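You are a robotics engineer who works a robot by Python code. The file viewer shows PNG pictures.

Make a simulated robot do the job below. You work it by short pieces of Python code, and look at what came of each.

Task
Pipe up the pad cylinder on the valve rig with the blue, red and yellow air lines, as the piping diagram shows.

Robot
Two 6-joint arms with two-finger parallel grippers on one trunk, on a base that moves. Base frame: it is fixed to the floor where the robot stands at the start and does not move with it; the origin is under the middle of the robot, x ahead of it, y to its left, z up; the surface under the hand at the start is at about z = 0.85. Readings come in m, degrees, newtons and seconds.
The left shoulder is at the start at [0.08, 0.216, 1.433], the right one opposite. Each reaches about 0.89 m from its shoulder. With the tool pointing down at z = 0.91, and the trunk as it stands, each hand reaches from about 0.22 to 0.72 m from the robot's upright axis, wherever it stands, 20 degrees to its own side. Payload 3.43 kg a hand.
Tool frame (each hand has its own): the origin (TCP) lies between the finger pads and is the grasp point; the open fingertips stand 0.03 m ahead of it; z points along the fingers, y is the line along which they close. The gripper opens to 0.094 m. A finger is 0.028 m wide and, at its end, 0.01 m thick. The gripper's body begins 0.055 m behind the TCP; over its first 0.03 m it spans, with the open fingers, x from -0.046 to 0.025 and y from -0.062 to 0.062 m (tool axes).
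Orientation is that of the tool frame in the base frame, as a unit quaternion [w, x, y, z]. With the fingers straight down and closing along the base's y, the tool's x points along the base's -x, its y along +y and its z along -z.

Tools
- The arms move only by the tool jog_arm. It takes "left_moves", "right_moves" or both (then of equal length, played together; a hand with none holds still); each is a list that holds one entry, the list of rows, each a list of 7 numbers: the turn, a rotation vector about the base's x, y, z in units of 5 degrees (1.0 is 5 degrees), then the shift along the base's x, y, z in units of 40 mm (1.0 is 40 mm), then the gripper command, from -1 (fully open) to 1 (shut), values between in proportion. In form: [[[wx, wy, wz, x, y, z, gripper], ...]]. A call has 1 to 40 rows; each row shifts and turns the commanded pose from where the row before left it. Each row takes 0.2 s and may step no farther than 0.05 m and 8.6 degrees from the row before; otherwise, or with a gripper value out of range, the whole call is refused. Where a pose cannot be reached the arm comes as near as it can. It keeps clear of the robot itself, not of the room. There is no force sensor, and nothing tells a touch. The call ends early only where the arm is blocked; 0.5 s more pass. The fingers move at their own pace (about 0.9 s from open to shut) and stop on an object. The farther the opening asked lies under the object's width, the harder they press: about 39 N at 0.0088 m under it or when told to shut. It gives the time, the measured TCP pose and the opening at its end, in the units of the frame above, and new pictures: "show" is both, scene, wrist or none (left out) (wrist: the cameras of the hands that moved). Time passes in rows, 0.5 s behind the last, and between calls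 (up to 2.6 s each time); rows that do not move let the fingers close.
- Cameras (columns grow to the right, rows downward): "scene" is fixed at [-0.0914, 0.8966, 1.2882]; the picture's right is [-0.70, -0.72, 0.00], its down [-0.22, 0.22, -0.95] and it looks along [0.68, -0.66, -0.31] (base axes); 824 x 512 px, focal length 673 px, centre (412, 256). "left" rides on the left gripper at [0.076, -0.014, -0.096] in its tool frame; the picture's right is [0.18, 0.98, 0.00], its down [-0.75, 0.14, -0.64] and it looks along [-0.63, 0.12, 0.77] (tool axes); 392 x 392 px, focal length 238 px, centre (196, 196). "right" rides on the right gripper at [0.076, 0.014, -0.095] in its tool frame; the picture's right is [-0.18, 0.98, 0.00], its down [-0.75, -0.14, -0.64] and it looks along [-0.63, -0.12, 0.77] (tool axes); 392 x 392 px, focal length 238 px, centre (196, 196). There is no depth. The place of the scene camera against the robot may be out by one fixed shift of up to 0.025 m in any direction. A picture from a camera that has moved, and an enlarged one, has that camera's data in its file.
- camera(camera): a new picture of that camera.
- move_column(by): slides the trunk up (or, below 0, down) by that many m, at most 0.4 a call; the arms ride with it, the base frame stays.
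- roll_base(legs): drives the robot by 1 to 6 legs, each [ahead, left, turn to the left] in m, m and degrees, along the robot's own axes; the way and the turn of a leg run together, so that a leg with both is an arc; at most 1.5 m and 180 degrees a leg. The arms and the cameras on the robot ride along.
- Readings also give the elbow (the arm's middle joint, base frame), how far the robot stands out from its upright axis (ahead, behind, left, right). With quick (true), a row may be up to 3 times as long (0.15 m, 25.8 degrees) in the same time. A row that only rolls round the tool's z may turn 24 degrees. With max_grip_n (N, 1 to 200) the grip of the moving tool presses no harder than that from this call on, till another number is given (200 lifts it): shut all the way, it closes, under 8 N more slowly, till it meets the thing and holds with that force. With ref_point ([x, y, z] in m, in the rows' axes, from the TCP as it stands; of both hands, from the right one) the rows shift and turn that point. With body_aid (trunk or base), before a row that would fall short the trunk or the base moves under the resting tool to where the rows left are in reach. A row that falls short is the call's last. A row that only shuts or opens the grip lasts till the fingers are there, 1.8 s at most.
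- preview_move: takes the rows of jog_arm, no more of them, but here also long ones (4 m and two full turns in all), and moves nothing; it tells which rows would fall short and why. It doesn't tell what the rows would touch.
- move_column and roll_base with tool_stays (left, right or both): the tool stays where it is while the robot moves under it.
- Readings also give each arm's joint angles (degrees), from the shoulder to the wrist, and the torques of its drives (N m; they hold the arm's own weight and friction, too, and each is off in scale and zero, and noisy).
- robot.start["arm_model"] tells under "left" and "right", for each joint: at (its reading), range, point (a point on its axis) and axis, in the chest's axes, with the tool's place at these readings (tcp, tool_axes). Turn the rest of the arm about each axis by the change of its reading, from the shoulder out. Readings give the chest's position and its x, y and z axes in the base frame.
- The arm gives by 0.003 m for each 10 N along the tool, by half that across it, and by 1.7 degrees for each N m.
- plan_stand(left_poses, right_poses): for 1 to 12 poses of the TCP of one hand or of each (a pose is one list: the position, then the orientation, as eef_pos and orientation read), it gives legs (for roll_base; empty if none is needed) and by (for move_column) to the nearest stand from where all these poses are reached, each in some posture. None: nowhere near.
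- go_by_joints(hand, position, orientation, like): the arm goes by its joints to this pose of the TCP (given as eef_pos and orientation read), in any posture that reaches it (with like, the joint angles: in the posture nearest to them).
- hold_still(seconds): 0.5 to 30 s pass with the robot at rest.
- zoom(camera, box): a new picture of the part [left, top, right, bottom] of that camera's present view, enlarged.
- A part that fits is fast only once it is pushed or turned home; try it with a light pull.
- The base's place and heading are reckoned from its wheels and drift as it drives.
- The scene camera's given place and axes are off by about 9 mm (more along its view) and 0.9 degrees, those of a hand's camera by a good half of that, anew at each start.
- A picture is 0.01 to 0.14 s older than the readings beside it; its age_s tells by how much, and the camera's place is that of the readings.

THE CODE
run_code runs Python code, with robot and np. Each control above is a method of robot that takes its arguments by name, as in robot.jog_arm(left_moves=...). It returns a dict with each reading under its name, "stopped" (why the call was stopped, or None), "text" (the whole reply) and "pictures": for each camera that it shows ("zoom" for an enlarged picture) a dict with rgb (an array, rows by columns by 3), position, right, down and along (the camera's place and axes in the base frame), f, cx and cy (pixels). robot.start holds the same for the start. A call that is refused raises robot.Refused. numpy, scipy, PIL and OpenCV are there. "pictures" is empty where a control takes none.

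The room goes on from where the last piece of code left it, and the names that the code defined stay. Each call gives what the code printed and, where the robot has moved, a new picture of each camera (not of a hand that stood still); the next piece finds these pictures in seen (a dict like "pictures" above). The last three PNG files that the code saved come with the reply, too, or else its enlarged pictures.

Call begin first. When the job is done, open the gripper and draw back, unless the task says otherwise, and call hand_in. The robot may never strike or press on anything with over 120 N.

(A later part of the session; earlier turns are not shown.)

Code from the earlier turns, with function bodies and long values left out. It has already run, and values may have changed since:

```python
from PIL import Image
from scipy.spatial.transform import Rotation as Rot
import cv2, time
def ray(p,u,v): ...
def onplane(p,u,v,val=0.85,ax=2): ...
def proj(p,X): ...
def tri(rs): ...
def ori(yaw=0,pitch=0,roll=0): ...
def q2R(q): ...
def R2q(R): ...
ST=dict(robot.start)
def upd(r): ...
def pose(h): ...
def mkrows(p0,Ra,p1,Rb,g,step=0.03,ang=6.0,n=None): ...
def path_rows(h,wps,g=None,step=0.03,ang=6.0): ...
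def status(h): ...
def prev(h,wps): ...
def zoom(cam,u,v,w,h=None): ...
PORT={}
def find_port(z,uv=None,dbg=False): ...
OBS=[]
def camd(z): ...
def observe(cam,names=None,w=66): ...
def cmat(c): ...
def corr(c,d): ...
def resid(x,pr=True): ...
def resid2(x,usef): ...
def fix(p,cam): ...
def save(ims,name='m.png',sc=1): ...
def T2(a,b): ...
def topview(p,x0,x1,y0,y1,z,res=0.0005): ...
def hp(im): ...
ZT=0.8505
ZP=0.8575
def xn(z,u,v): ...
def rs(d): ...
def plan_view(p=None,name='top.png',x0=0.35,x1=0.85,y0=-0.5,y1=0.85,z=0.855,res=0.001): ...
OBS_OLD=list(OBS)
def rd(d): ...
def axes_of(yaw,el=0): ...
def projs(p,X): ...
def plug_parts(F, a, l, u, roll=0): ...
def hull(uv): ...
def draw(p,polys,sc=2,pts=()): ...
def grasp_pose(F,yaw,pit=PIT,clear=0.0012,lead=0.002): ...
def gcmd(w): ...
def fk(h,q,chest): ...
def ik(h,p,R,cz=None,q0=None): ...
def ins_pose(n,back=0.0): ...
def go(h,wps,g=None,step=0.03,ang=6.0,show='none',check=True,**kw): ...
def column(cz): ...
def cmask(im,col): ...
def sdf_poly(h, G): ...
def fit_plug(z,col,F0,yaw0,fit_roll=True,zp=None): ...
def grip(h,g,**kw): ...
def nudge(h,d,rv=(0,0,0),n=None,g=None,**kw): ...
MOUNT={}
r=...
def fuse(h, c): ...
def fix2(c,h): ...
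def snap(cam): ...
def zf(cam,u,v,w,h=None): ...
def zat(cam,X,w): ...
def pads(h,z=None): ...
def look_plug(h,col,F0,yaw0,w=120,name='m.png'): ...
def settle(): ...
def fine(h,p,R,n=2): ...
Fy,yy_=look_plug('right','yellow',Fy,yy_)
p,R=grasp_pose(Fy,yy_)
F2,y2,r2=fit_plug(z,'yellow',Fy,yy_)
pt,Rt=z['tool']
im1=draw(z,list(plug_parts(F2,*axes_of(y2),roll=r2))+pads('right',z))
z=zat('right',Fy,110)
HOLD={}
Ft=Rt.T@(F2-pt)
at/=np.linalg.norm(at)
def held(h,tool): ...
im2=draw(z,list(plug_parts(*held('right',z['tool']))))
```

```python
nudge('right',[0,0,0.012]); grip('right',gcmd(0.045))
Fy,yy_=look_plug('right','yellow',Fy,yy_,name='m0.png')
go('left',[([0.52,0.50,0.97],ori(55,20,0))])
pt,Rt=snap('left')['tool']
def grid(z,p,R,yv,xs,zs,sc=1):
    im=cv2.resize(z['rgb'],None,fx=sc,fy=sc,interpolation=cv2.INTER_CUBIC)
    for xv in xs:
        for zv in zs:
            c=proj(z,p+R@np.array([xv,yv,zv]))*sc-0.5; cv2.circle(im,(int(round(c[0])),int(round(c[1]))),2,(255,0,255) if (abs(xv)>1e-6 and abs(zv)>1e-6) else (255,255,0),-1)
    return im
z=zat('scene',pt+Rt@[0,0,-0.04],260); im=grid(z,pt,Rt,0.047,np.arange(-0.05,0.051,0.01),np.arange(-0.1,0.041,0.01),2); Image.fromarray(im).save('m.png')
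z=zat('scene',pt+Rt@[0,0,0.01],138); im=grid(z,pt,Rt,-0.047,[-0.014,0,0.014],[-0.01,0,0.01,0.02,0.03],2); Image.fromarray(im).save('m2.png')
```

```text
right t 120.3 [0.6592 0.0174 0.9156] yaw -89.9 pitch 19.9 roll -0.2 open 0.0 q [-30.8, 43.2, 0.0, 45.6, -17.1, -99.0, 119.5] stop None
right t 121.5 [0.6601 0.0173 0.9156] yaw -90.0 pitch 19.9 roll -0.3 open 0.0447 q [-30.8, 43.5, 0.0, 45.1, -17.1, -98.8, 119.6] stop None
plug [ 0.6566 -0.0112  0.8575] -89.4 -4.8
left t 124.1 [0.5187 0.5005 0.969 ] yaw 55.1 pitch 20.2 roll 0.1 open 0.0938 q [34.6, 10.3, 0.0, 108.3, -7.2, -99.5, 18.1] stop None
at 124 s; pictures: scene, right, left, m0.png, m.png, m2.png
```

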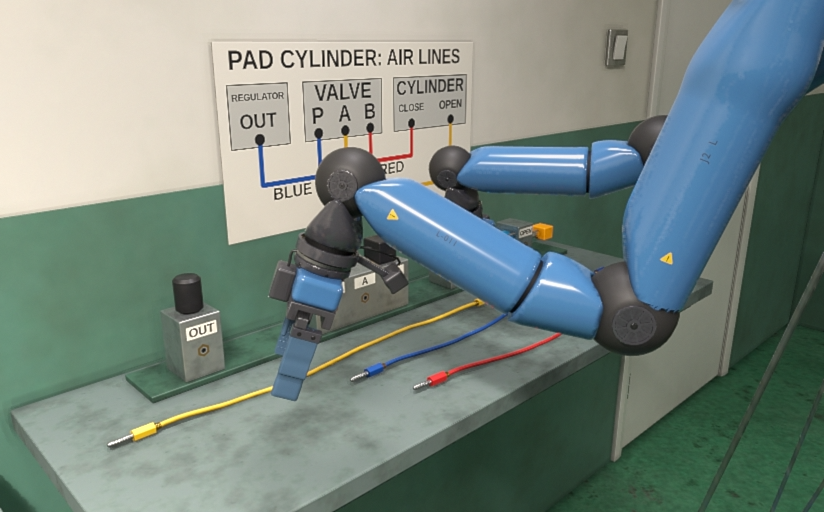

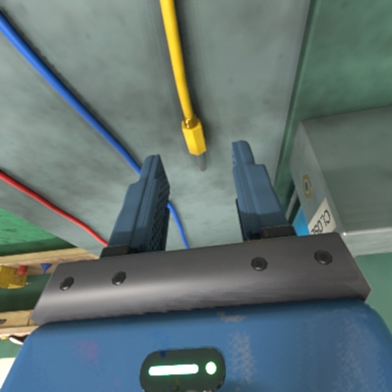

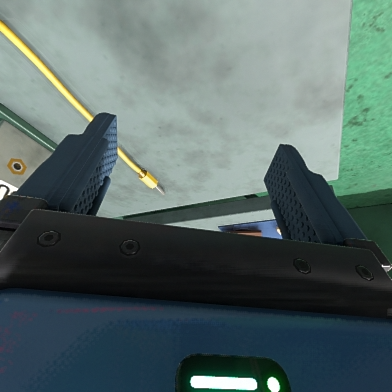

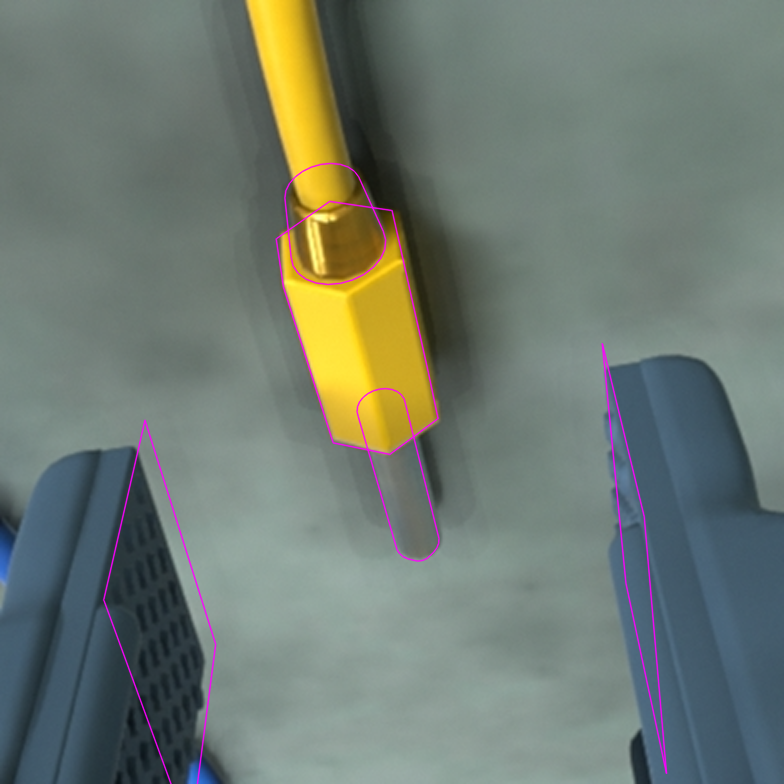

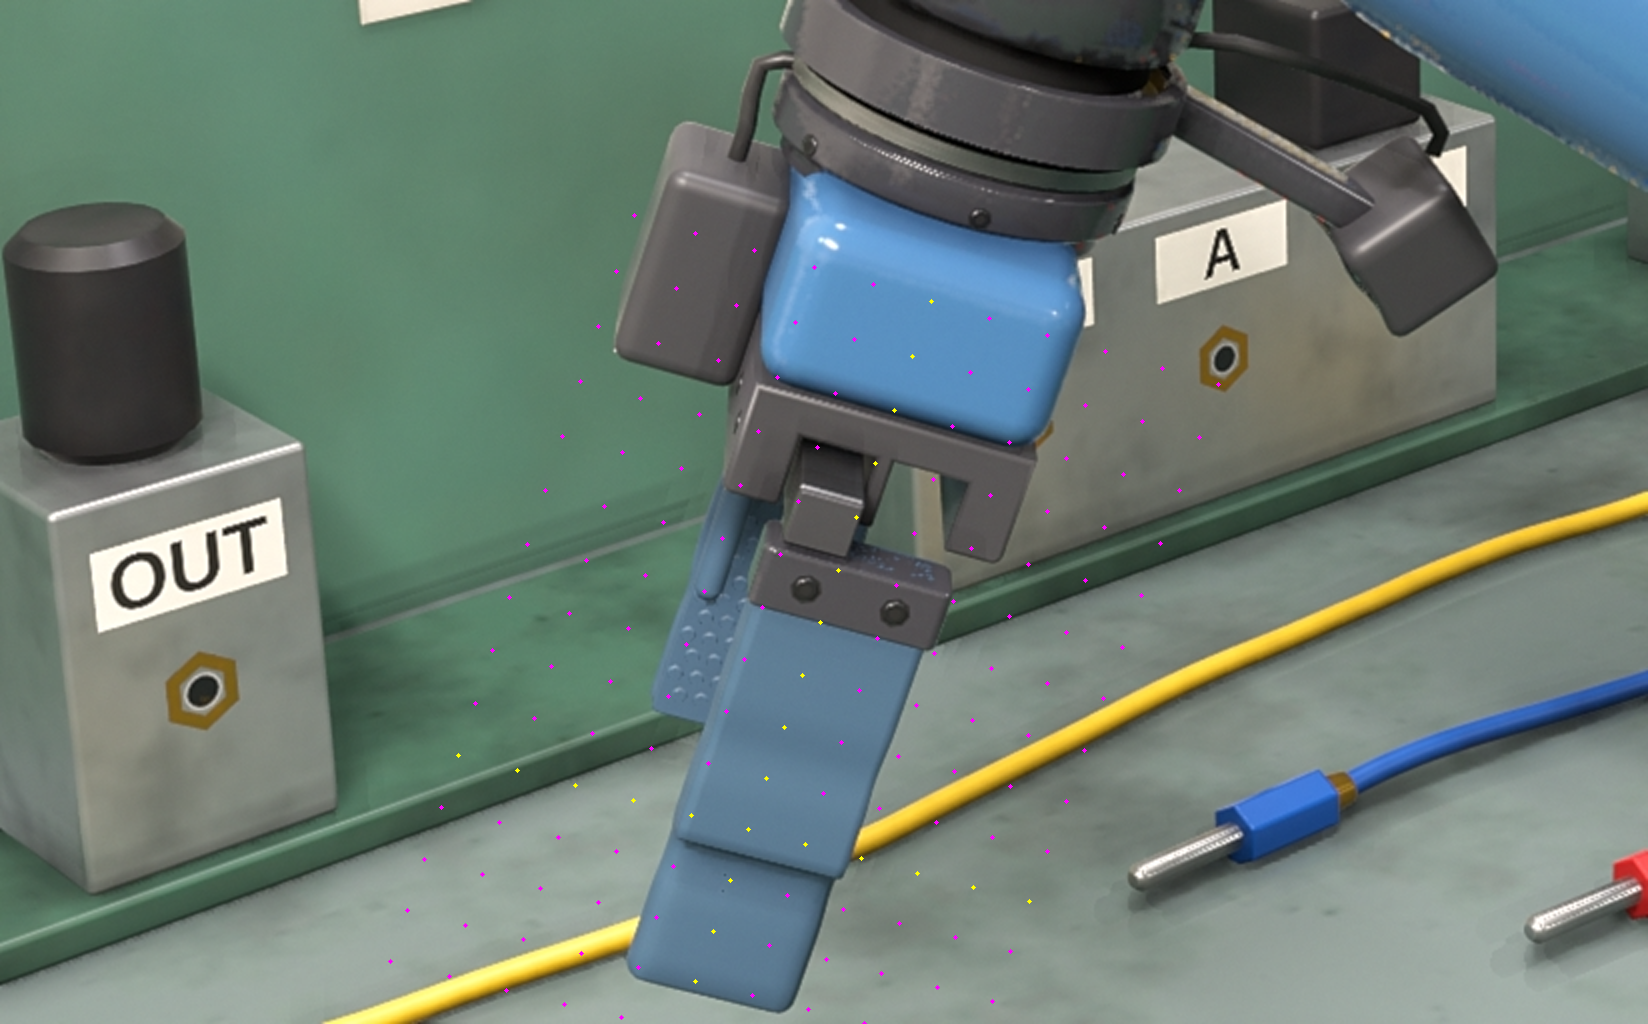

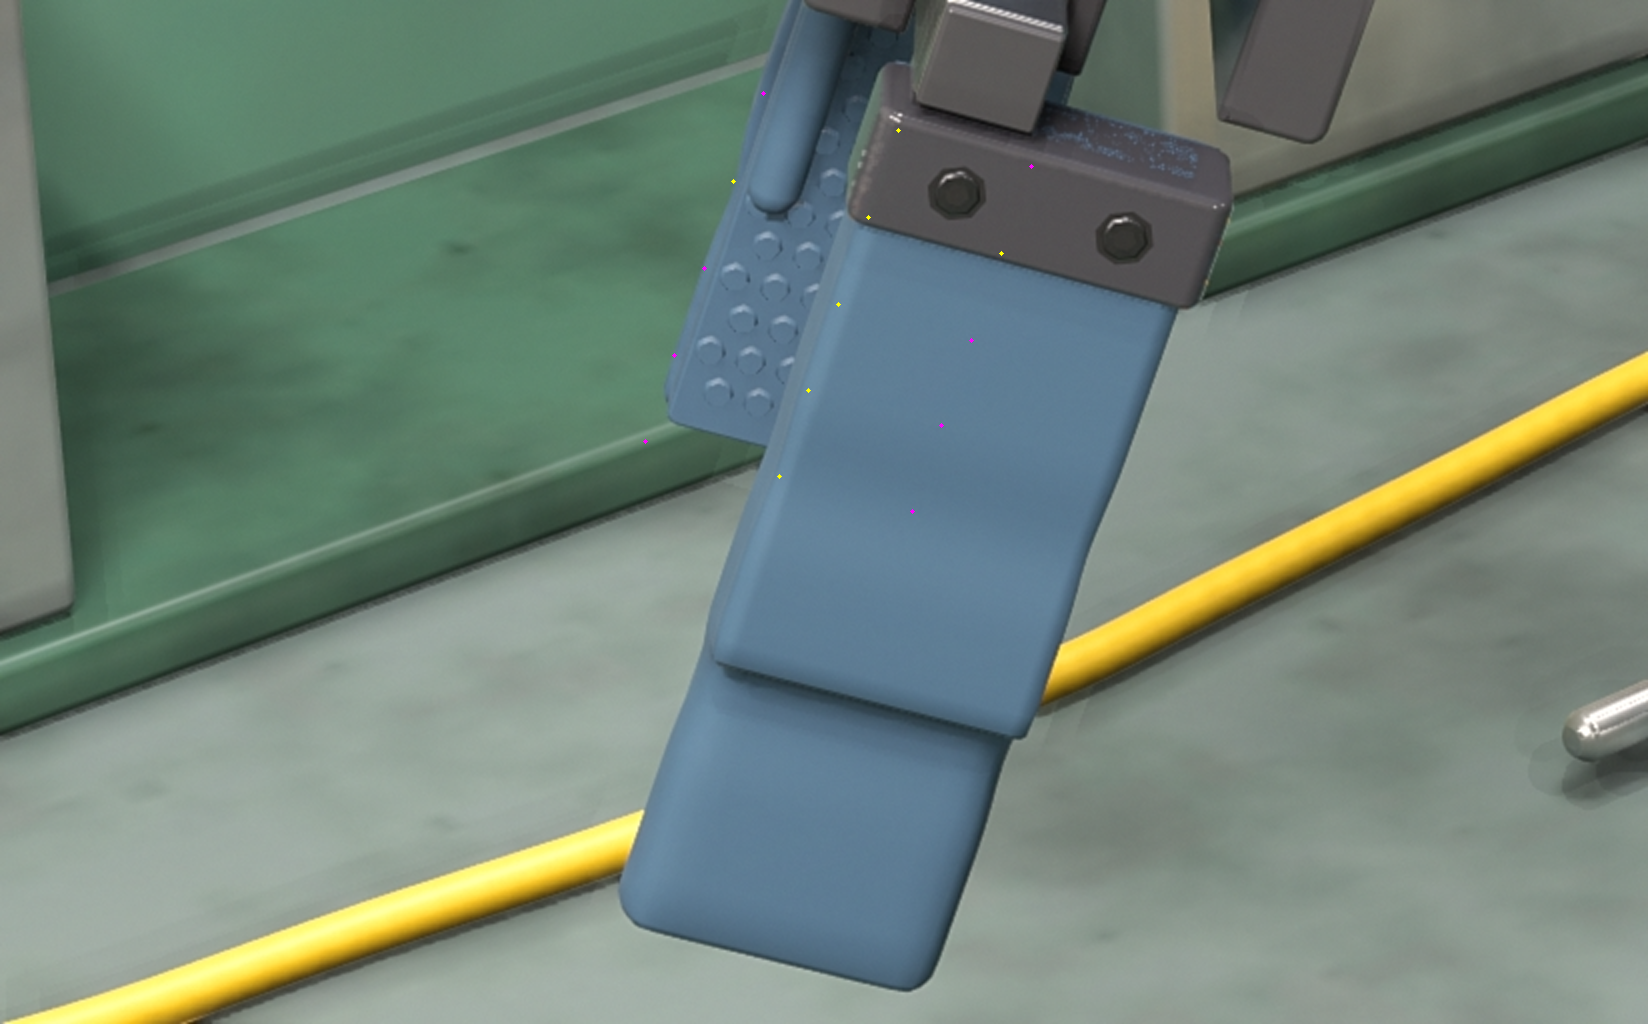

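```python
go('left',[([0.52,0.44,1.05],ori(0,25,0))])
f=snap('left')
s1=zf('scene',190,320,180); s2=zf('scene',352,275,180)
save([s1['rgb'],s2['rgb']],'m.png')
l1=zat('left',[0.74,0.506,0.95],100)
go('left',[([0.52,0.22,1.05],ori(0,25,0))])
l2=zat('left',[0.74,0.216,0.94],150)
save([l1['rgb'],l2['rgb']],'m2.png',2)
```

```text
left t 126.6 [0.521  0.4404 1.0509] yaw -0.0 pitch 24.8 roll -0.1 open 0.0938 q [38.4, 11.2, 0.0, 122.6, 16.6, -112.9, -29.1] stop None
left t 128.7 [0.5201 0.2194 1.0492] yaw 0.2 pitch 24.7 roll -0.0 open 0.0938 q [0.8, 0.1, 0.0, 136.7, 0.4, -111.9, -0.4] stop None
at 129 s; pictures: scene, left, m.png, m2.png
```

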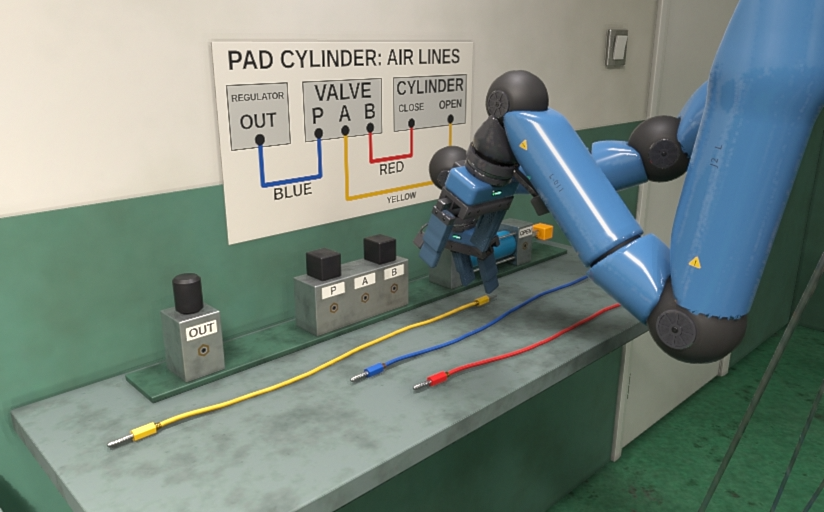

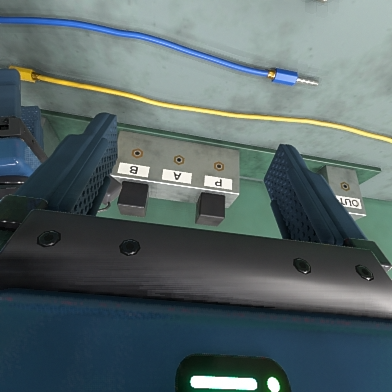

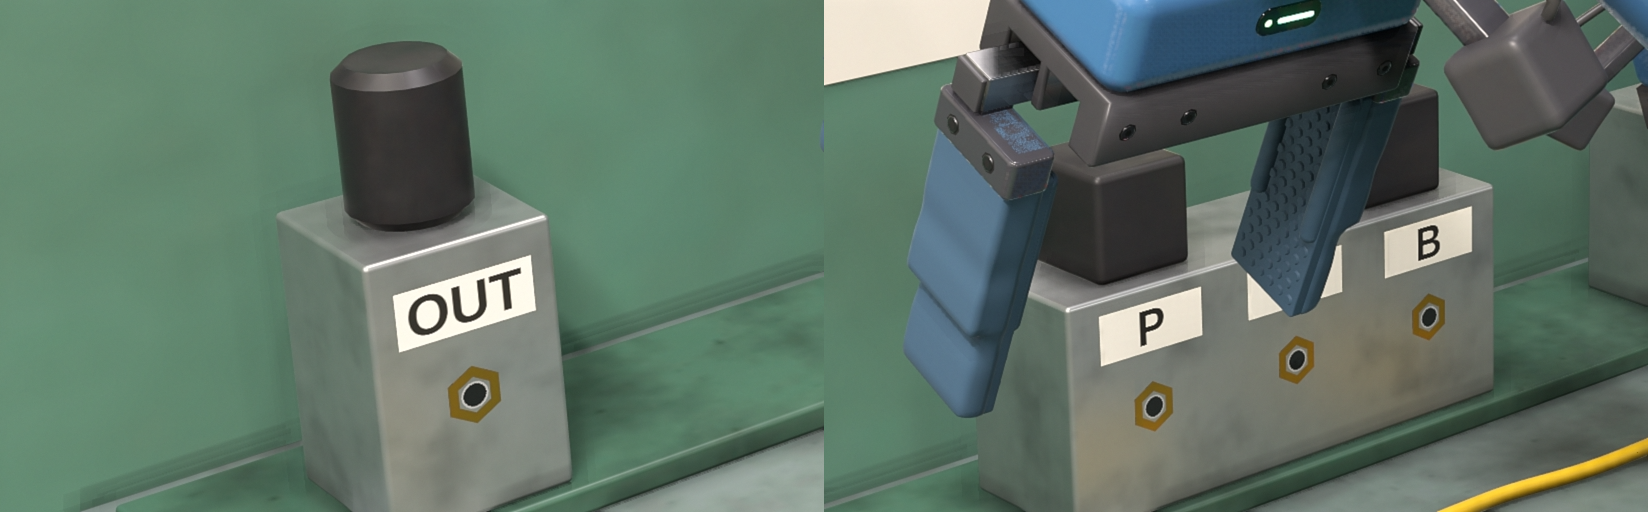

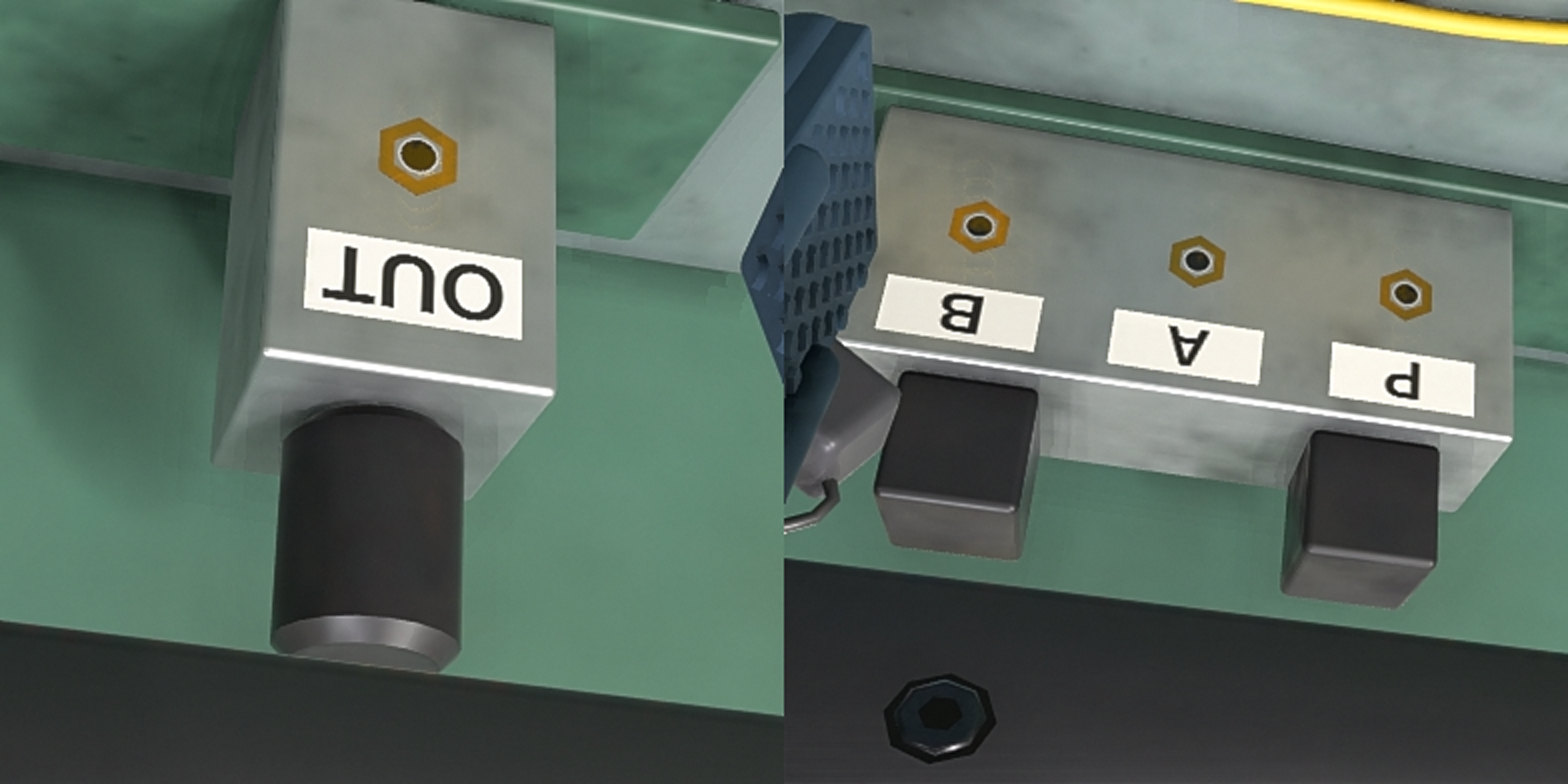

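```python
print('coil top front left',tri([ray(s2,1096-824,174),ray(l2,(1437-784)/2,565/2)]))
print('coil bottom front left',tri([ray(s2,1099-824,283),ray(l2,(1437-784)/2,448/2)]))
print('coil top front right',tri([ray(s2,1184-824,157),ray(l2,(1310-784)/2,548/2)]))
print('valve top front left',tri([ray(s2,1067-824,310),ray(l2,(1510-784)/2,439/2)]))
print('reg top front left',tri([ray(s1,366,268),ray(l1,553/2,392/2)]))
print('knob top centre',onplane(s1,394,57,0.5065,1),'front rim',onplane(l1,368/2,616/2,0.7425,0))
print('CLOSE top',onplane(snap('scene'),452,247,0.7323,0))
for pp in (0,5,8,10,12,15):
    s_,c_=np.sin(np.radians(pp)),np.cos(np.radians(pp)); tz=0.901-ZP+ZT+0.029*c_+0.012*s_; face=0.029*s_+0.014*c_+0.0005
    print(pp,'box overhang %.4f z %.4f'%(0.046*c_-0.066*s_-face,tz+0.046*s_+0.066*c_),' rail overhang %.4f z %.4f'%(0.025*c_-0.055*s_-face,tz+0.025*s_+0.055*c_))
```

```text
coil top front left (array([0.7383, 0.2959, 0.986 ]), [0.00186927078455754, 0.0018692707845577381])
coil bottom front left (array([0.7397, 0.2956, 0.9471]), [0.0008821097343729047, 0.0008821097343732015])
coil top front right (array([0.7379, 0.2588, 0.9851]), [0.0009333771437765306, 0.0009333771437767569])
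valve top front left (array([0.731 , 0.3155, 0.9448]), [0.0006839576932436422, 0.0006839576932435331])
reg top front left (array([0.7298, 0.5355, 0.9506]), [0.0002569760503470807, 0.0002569760503471825])
knob top centre [0.7613 0.5065 1.0008] front rim [0.7425 0.5033 0.9964]
CLOSE top [0.7323 0.0056 0.9452]
0 box overhang 0.0315 z 0.9890  rail overhang 0.0105 z 0.9780
5 box overhang 0.0231 z 0.9937  rail overhang 0.0031 z 0.9809
8 box overhang 0.0180 z 0.9961  rail overhang -0.0013 z 0.9823
10 box overhang 0.0145 z 0.9976  rail overhang -0.0043 z 0.9831
12 box overhang 0.0110 z 0.9990  rail overhang -0.0072 z 0.9839
15 box overhang 0.0058 z 1.0008  rail overhang -0.0116 z 0.9847
at 129 s; pictures: none, as the robot has not moved
```

```python
def cmask(im,col):
    hsv=cv2.cvtColor(im,cv2.COLOR_RGB2HSV); H,S,Vv=[hsv[...,i].astype(int) for i in range(3)]
    if col=='red': return ((H<8)|(H>170))&(S>85)&(Vv>55)
    if col=='yellow': return (H>17)&(H<34)&(S>((S*0)+110)-50*(Vv>220))&(Vv>105)
    if col=='blue': return (H>105)&(H<120)&(S>145)&(Vv>60)
def grasp_pose(F,yaw,pit=10,clear=0.0,lead=0.0012):
    a,l,u=axes_of(yaw); s,c=np.sin(np.radians(pit)),np.cos(np.radians(pit))
    p=np.array(F)-a*(0.029*s+0.013*c+lead); p[2]=ZT+clear+0.029*c+0.012*s
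    return p,ori(yaw,pit)
go('left',[([0.52,0.42,1.0],ori(0,25,0))])
p,R=grasp_pose(Fy,yy_,8); print(ik('right',p,R))
go('right',[(p+[0,0,0.03],R)])
Fy,yy_=look_plug('right','yellow',Fy,yy_,name='m0.png')
p,R=grasp_pose(Fy,yy_,8)
go('right',[(p+[0,0,0.006],R)],step=0.012)
Fy,yy_=look_plug('right','yellow',Fy,yy_,name='m1.png')
p,R=grasp_pose(Fy,yy_,8); fine('right',p,R)
Fy,yy_=look_plug('right','yellow',Fy,yy_,w=100,name='m2.png'); pt,Rt=snap('right')['tool']; print('tool',pt,'want',grasp_pose(Fy,yy_,8)[0],'F in tool',Rt.T@(Fy-pt))
```

```text
left t 130.6 [0.5193 0.4184 0.9997] yaw 0.0 pitch 25.2 roll 0.1 open 0.0938 q [35.8, 4.7, 0.0, 120.6, 14.8, -103.9, -29.5] stop None
(array([-26.,  37.,   0.,  53.,  -7., -93., 116.]), 0.0, array([ 0.372, -0.106,  1.123]))
right t 131.4 [0.6572 0.0069 0.9105] yaw -89.5 pitch 8.0 roll 0.4 open 0.0447 q [-26.5, 36.2, 0.0, 59.2, -7.5, -98.5, 115.0] stop None
plug [ 0.6573 -0.0101  0.8575] -89.2 1.0
right t 132.4 [0.6547 0.0088 0.8862] yaw -88.9 pitch 7.8 roll -0.1 open 0.0447 q [-26.6, 36.4, 0.0, 54.5, -7.0, -94.3, 115.2] stop None
plug [ 0.6577 -0.0101  0.8575] -89.1 0.4
fine [ 1.5 -0.8 -5.5] [-0.23 -0.03 -0.18]
right t 133.1 [0.6577 0.0089 0.8823] yaw -89.0 pitch 8.1 roll -0.4 open 0.0449 q [-26.5, 37.5, 0.0, 51.7, -7.2, -92.9, 115.3] stop None
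plug [ 0.6567 -0.0103  0.8575] -89.1 -0.0
tool [0.6574 0.0097 0.8823] want [0.6564 0.0078 0.8809] F in tool [-0.0163 -0.001   0.0274]
at 133 s; pictures: scene, right, left, m0.png, m1.png, m2.png
```

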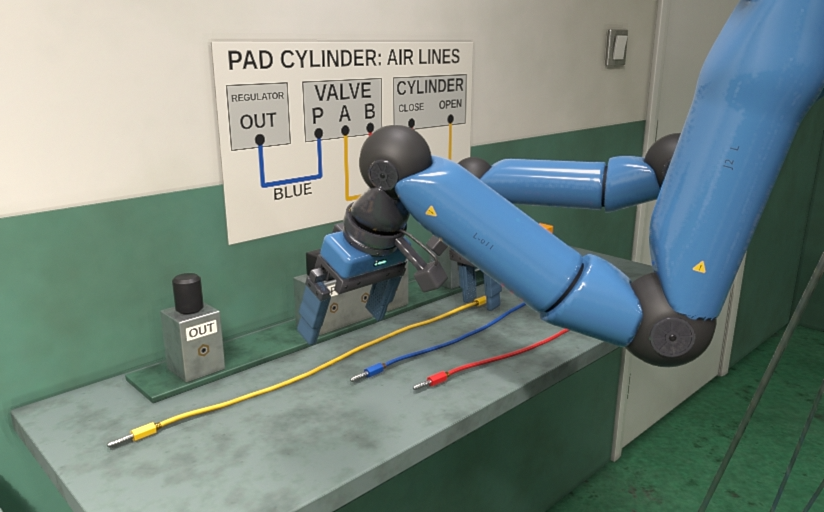

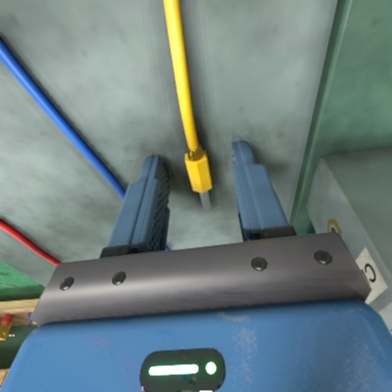

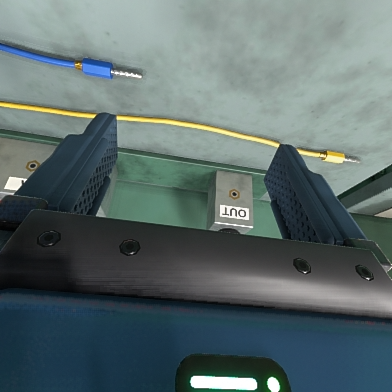

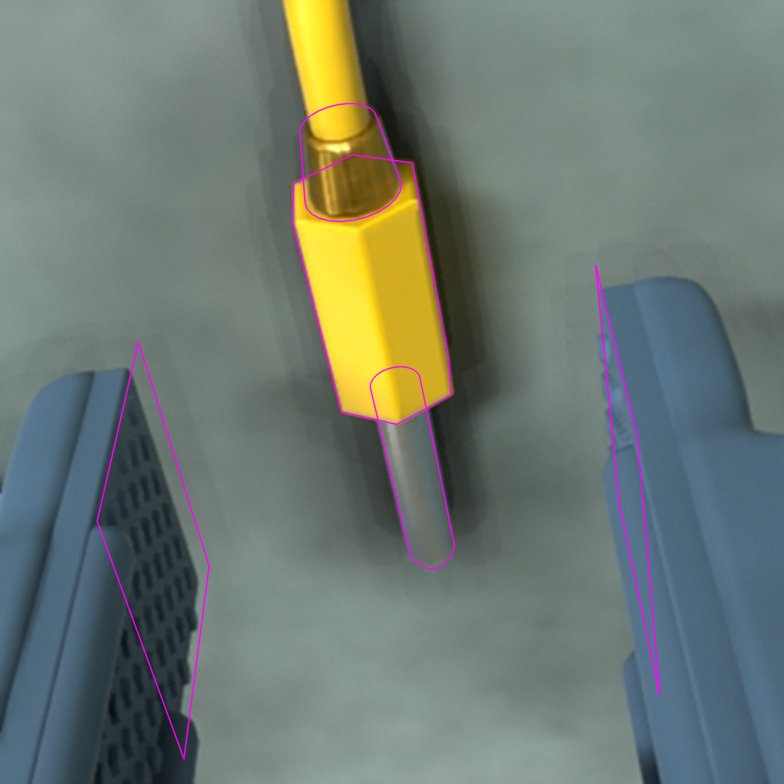

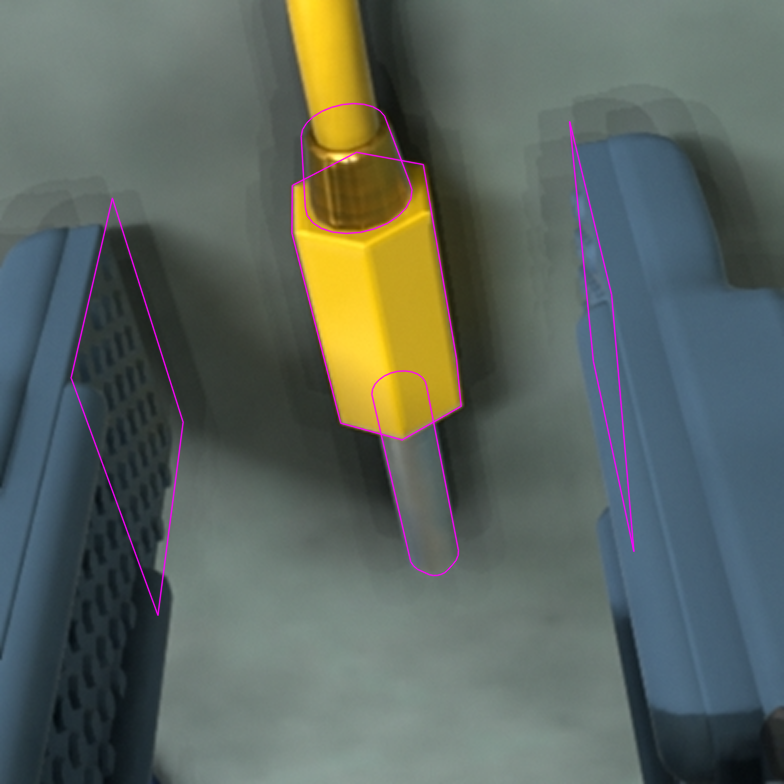

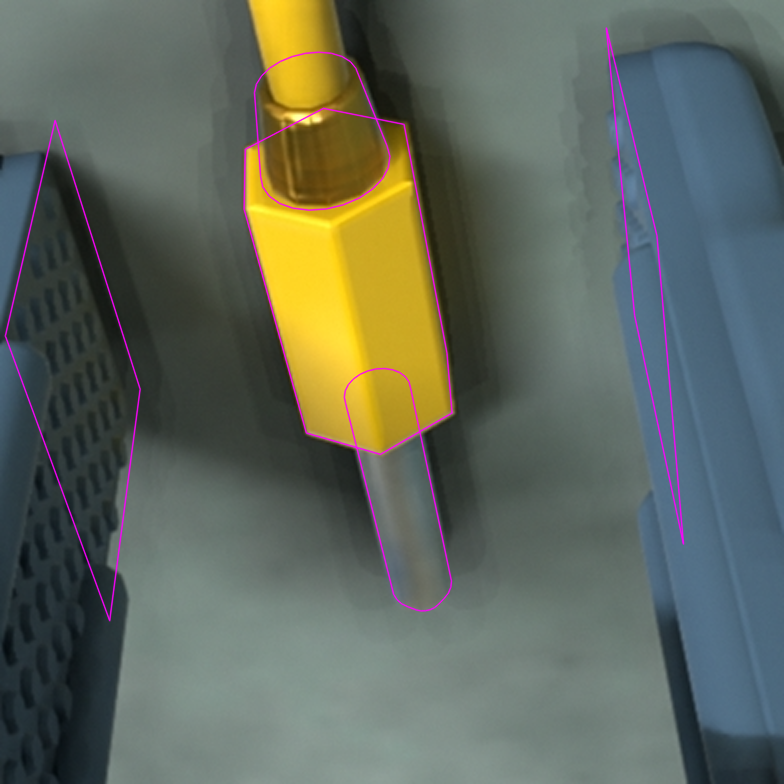

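```python
nudge('right',[-0.0003,-0.0015,-0.0015],n=2)
z=zat('right',Fy,100); F2,y2,r2=fit_plug(z,'yellow',Fy,yy_); pt,Rt=z['tool']; print('tool',pt,'F in tool',Rt.T@(F2-pt))
Ft=Rt.T@(F2-pt); Ft[1]=0; at=Rt.T@axes_of(y2)[0]; at[1]=0; at/=np.linalg.norm(at); HOLD['right']=(Ft,at)
grip('right',1.0)
z=zat('right',Fy,100); im1=draw(z,list(plug_parts(*held('right',z['tool']))))
nudge('right',[0,0,0.025])
z=zat('right',held('right',pose('right'))[0],100); im2=draw(z,list(plug_parts(*held('right',z['tool']))))
save([im1,im2],'m.png')
```

```text
right t 133.6 [0.6576 0.0086 0.8822] yaw -88.8 pitch 7.9 roll -0.2 open 0.0446 q [-26.4, 37.1, 0.0, 52.2, -7.1, -92.8, 115.1] stop None
tool [0.6578 0.0085 0.882 ] F in tool [-0.0159 -0.0009  0.0269]
right t 134.8 [0.6574 0.0073 0.8816] yaw -89.1 pitch 8.1 roll -0.2 open 0.0134 q [-26.4, 37.2, 0.0, 52.0, -7.2, -92.9, 115.4] stop None
right t 135.8 [0.6569 0.0065 0.9051] yaw -89.0 pitch 8.2 roll -0.2 open 0.0134 q [-26.3, 36.8, 0.0, 57.0, -7.3, -97.6, 114.7] stop None
at 136 s; pictures: scene, right, m.png
```

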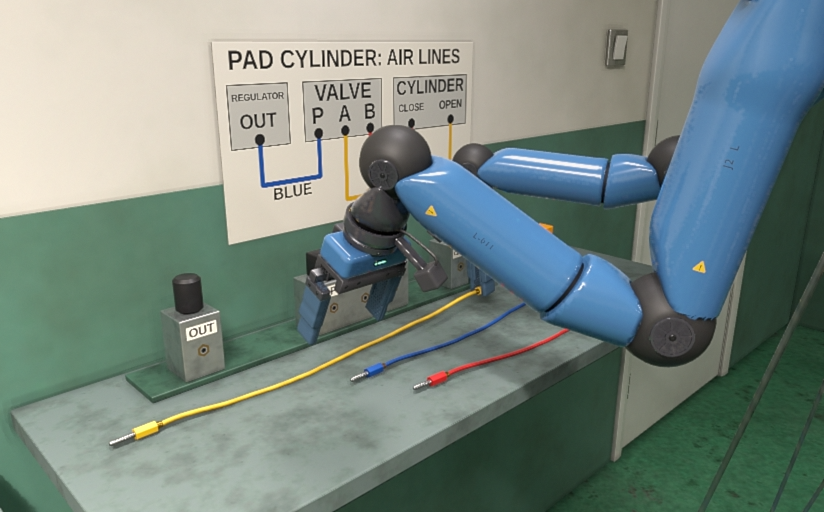

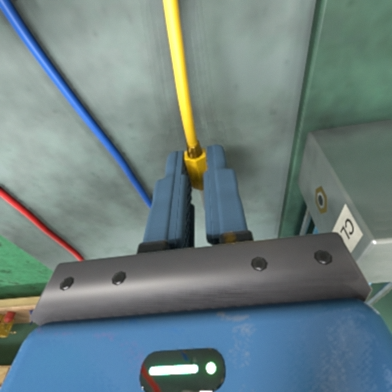

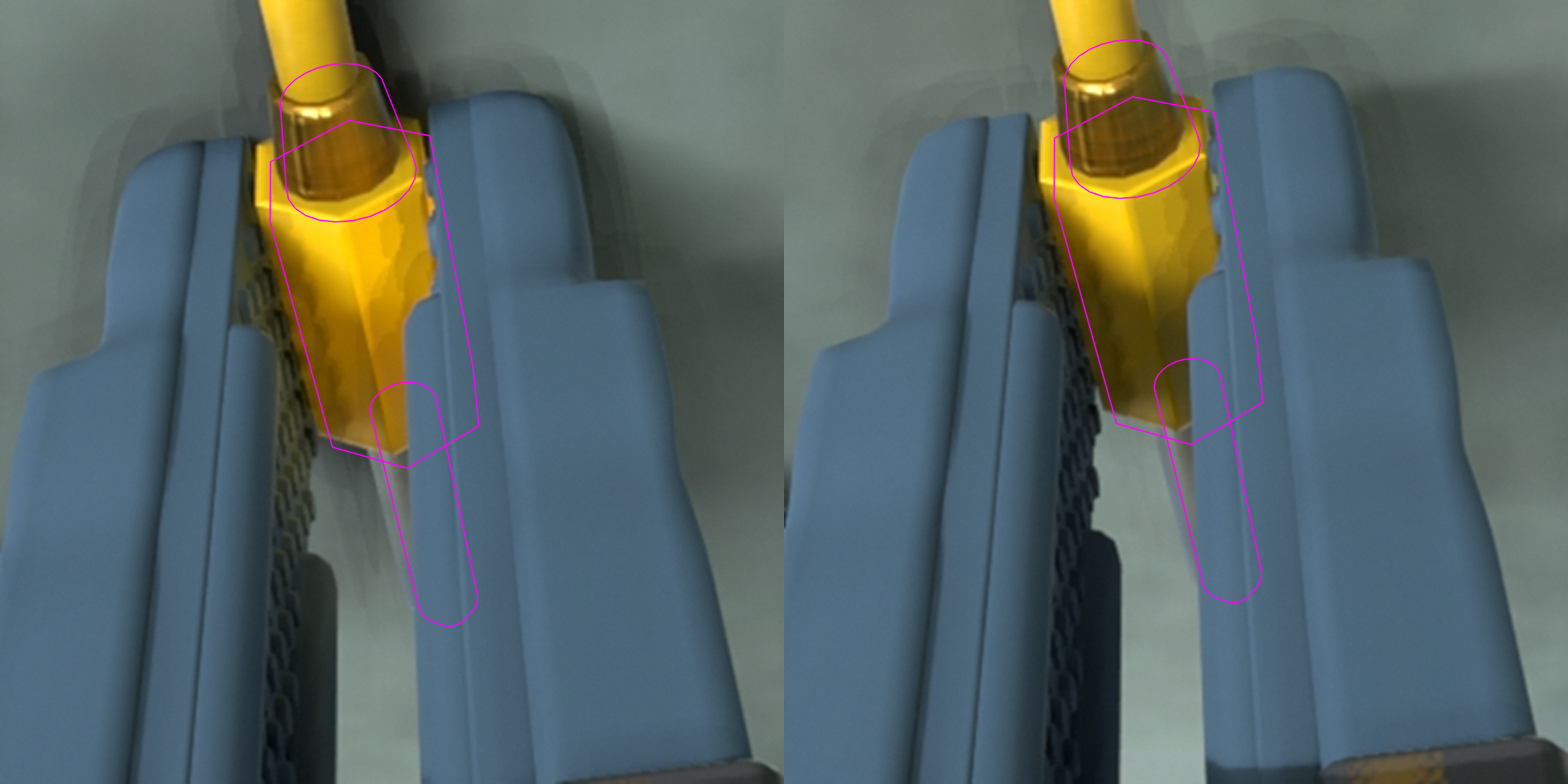

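```python
HOLD['right']=(HOLD['right'][0]+np.array([0.0013,-0.0008,0]),HOLD['right'][1])
def tool_for(h,n,gap,yaw=0.0,dy=0,dz=0):
    # tool pose that puts the held pin on the port's axis, tip 'gap' before the face
    Ft,at=HOLD[h]; pit=np.degrees(np.arctan2(at[2],-at[0])); R=ori(yaw-np.degrees(np.arcsin(at[1])),pit)
    return PORT[n]+np.array([-gap-0.030,dy,dz])-R@Ft,R
p,R=tool_for('right','OPEN',0.02); print(p,ik('right',p,R))
go('right',[([0.655,-0.20,0.91],ori(-88,8)),([0.655,-0.245,0.92],ori(-45,8)),([0.655,-0.245,p[2]],ori(-10,8)),(p,R)],step=0.02,ang=5)
plan_view()
```

```text
[ 0.6643 -0.2178  0.9255] (array([  0.,  22.,   0.,  85.,   0., -99.,  -0.]), 0.0, array([ 0.322, -0.217,  1.071]))
right t 142.1 [ 0.6647 -0.2179  0.9244] yaw -0.4 pitch 8.1 roll -0.1 open 0.0134 q [0.2, 21.9, 0.0, 85.1, -0.1, -98.8, 0.0] stop None
at 142 s; pictures: scene, right, top.png
```

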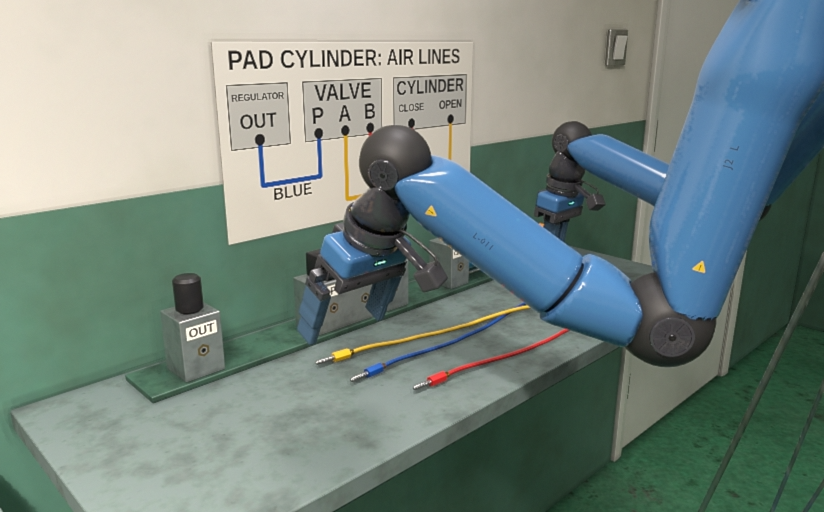

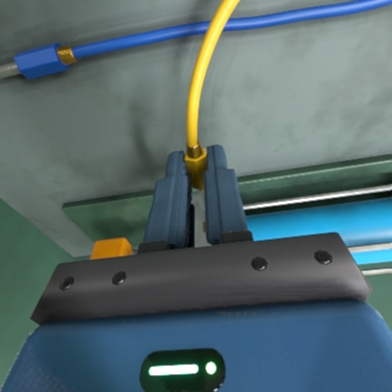

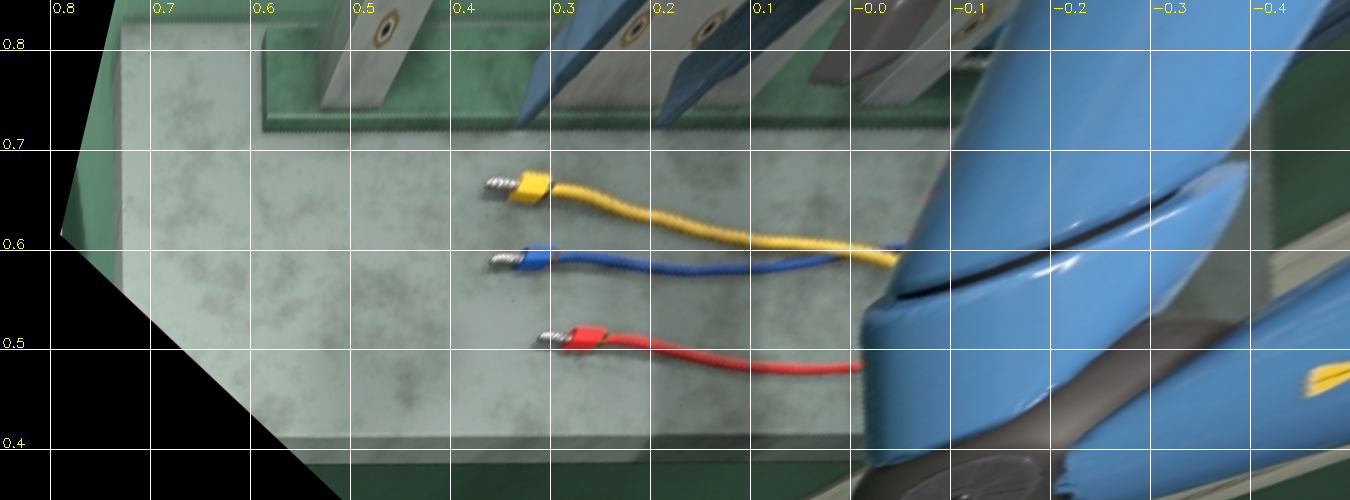

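```python
print(ik('left',np.array([0.65,-0.08,0.94]),ori(-75,38)))
go('left',[([0.58,0.2,0.99],ori(-45,32)),([0.64,0.0,0.96],ori(-75,38)),([0.65,-0.08,0.94],ori(-75,38))],step=0.025)
def side(h,obs,n,w=90):
    tool=snap(h)['tool']; F,a,l,u=held(h,tool); z=zat(obs,(F+0.03*a+PORT[n])/2-np.array([0.01,0,0]),w)
    return z,tool
zs,tool=side('right','left','OPEN',110)
zo=zat('right',held('right',tool)[0]+[0.01,0,0],120)
save([draw(zs,list(plug_parts(*held('right',tool))),pts=[PORT['OPEN']]),draw(zo,list(plug_parts(*held('right',tool))),pts=[PORT['OPEN']])],'m.png')
```

```text
(array([-20.,  24.,   0.,  78.,  31., -79., -55.]), 0.0, array([0.319, 0.153, 1.076]))
left t 147.3 [ 0.6486 -0.0778  0.9417] yaw -75.0 pitch 38.0 roll -0.1 open 0.0938 q [-20.2, 23.5, 0.0, 78.5, 30.9, -79.5, -54.5] stop None
at 147 s; pictures: scene, left, m.png
```

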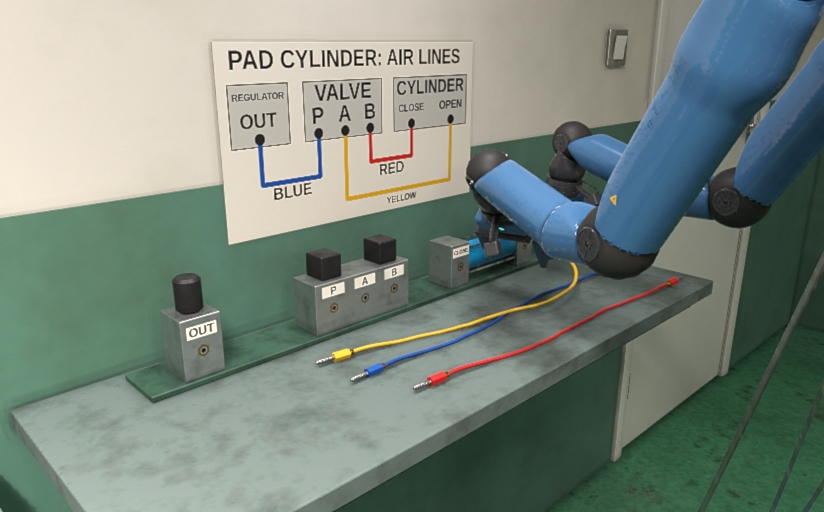

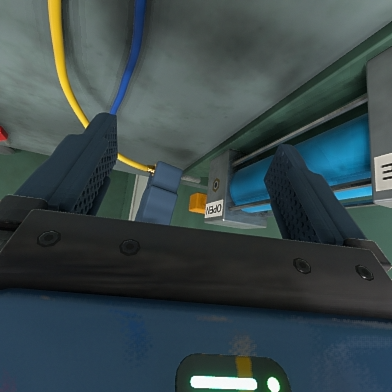

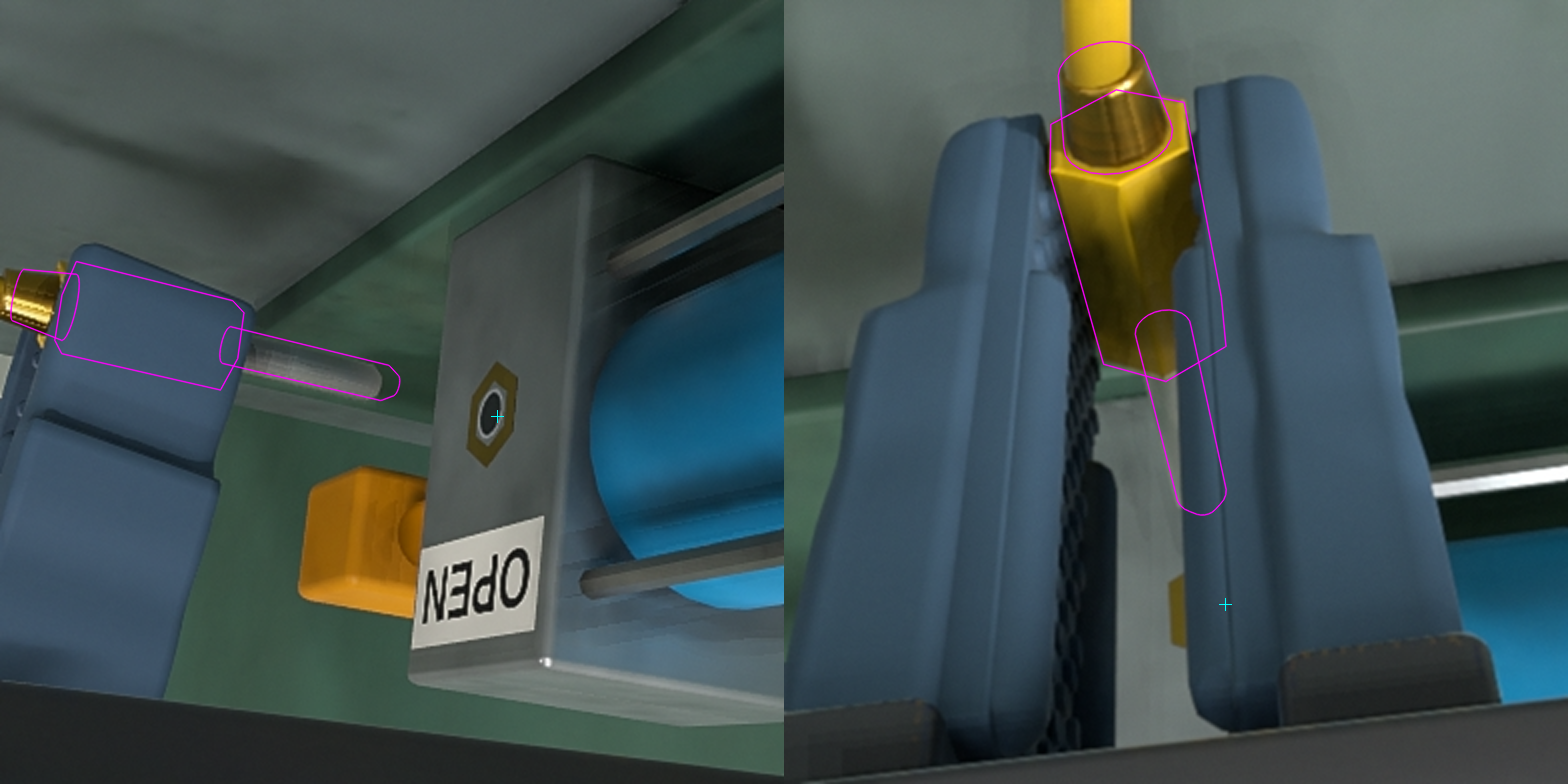

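```python
def hexa(n,af=0.014,off=(0,0,0)):
    th=np.radians(np.arange(6)*60+90); return PORT[n]+np.array(off)+af/np.sqrt(3)*np.c_[np.zeros(6),np.cos(th),np.sin(th)]
def bright(z,g=0.65):
    q=dict(z); q['rgb']=(255*(z['rgb']/255.)**g).astype(np.uint8); return q
def check(h,obs,n,w=66,name='m.png'):
    tool=snap(h)['tool']; F,a,l,u=held(h,tool); tipp=F+0.03*a
    print('model tip - port (mm)',np.round((tipp-PORT[n])*1000,1),'axis',a)
    zs=zat(obs,(tipp+PORT[n])/2-np.array([0.006,0,0]),w if obs!='scene' else 138)
    zo=zat(h,F+[0.005,0,0],110)
    save([draw(bright(zs),list(plug_parts(F,a,l,u))[1:2]+[hexa(n)],pts=[PORT[n]]),draw(bright(zo),list(plug_parts(F,a,l,u))+[hexa(n)],pts=[PORT[n]])],name)
    return zs,zo,tool
p,R=tool_for('right','OPEN',0.005); fine('right',p,R); settle()
zs,zo,tool=check('right','left','OPEN')
```

```text
fine [14.9 -0.6  1.6] [0.07 0.33 0.36]
right t 148.5 [ 0.6796 -0.2187  0.926 ] yaw 0.3 pitch 7.7 roll 0.3 open 0.0134 q [0.5, 24.7, 0.0, 81.1, 0.4, -98.1, -0.5] stop None
model tip - port (mm) [-5.1 -0.4  0.1] axis [ 1.      0.0039 -0.0025]
at 149 s; pictures: scene, right, m.png
```

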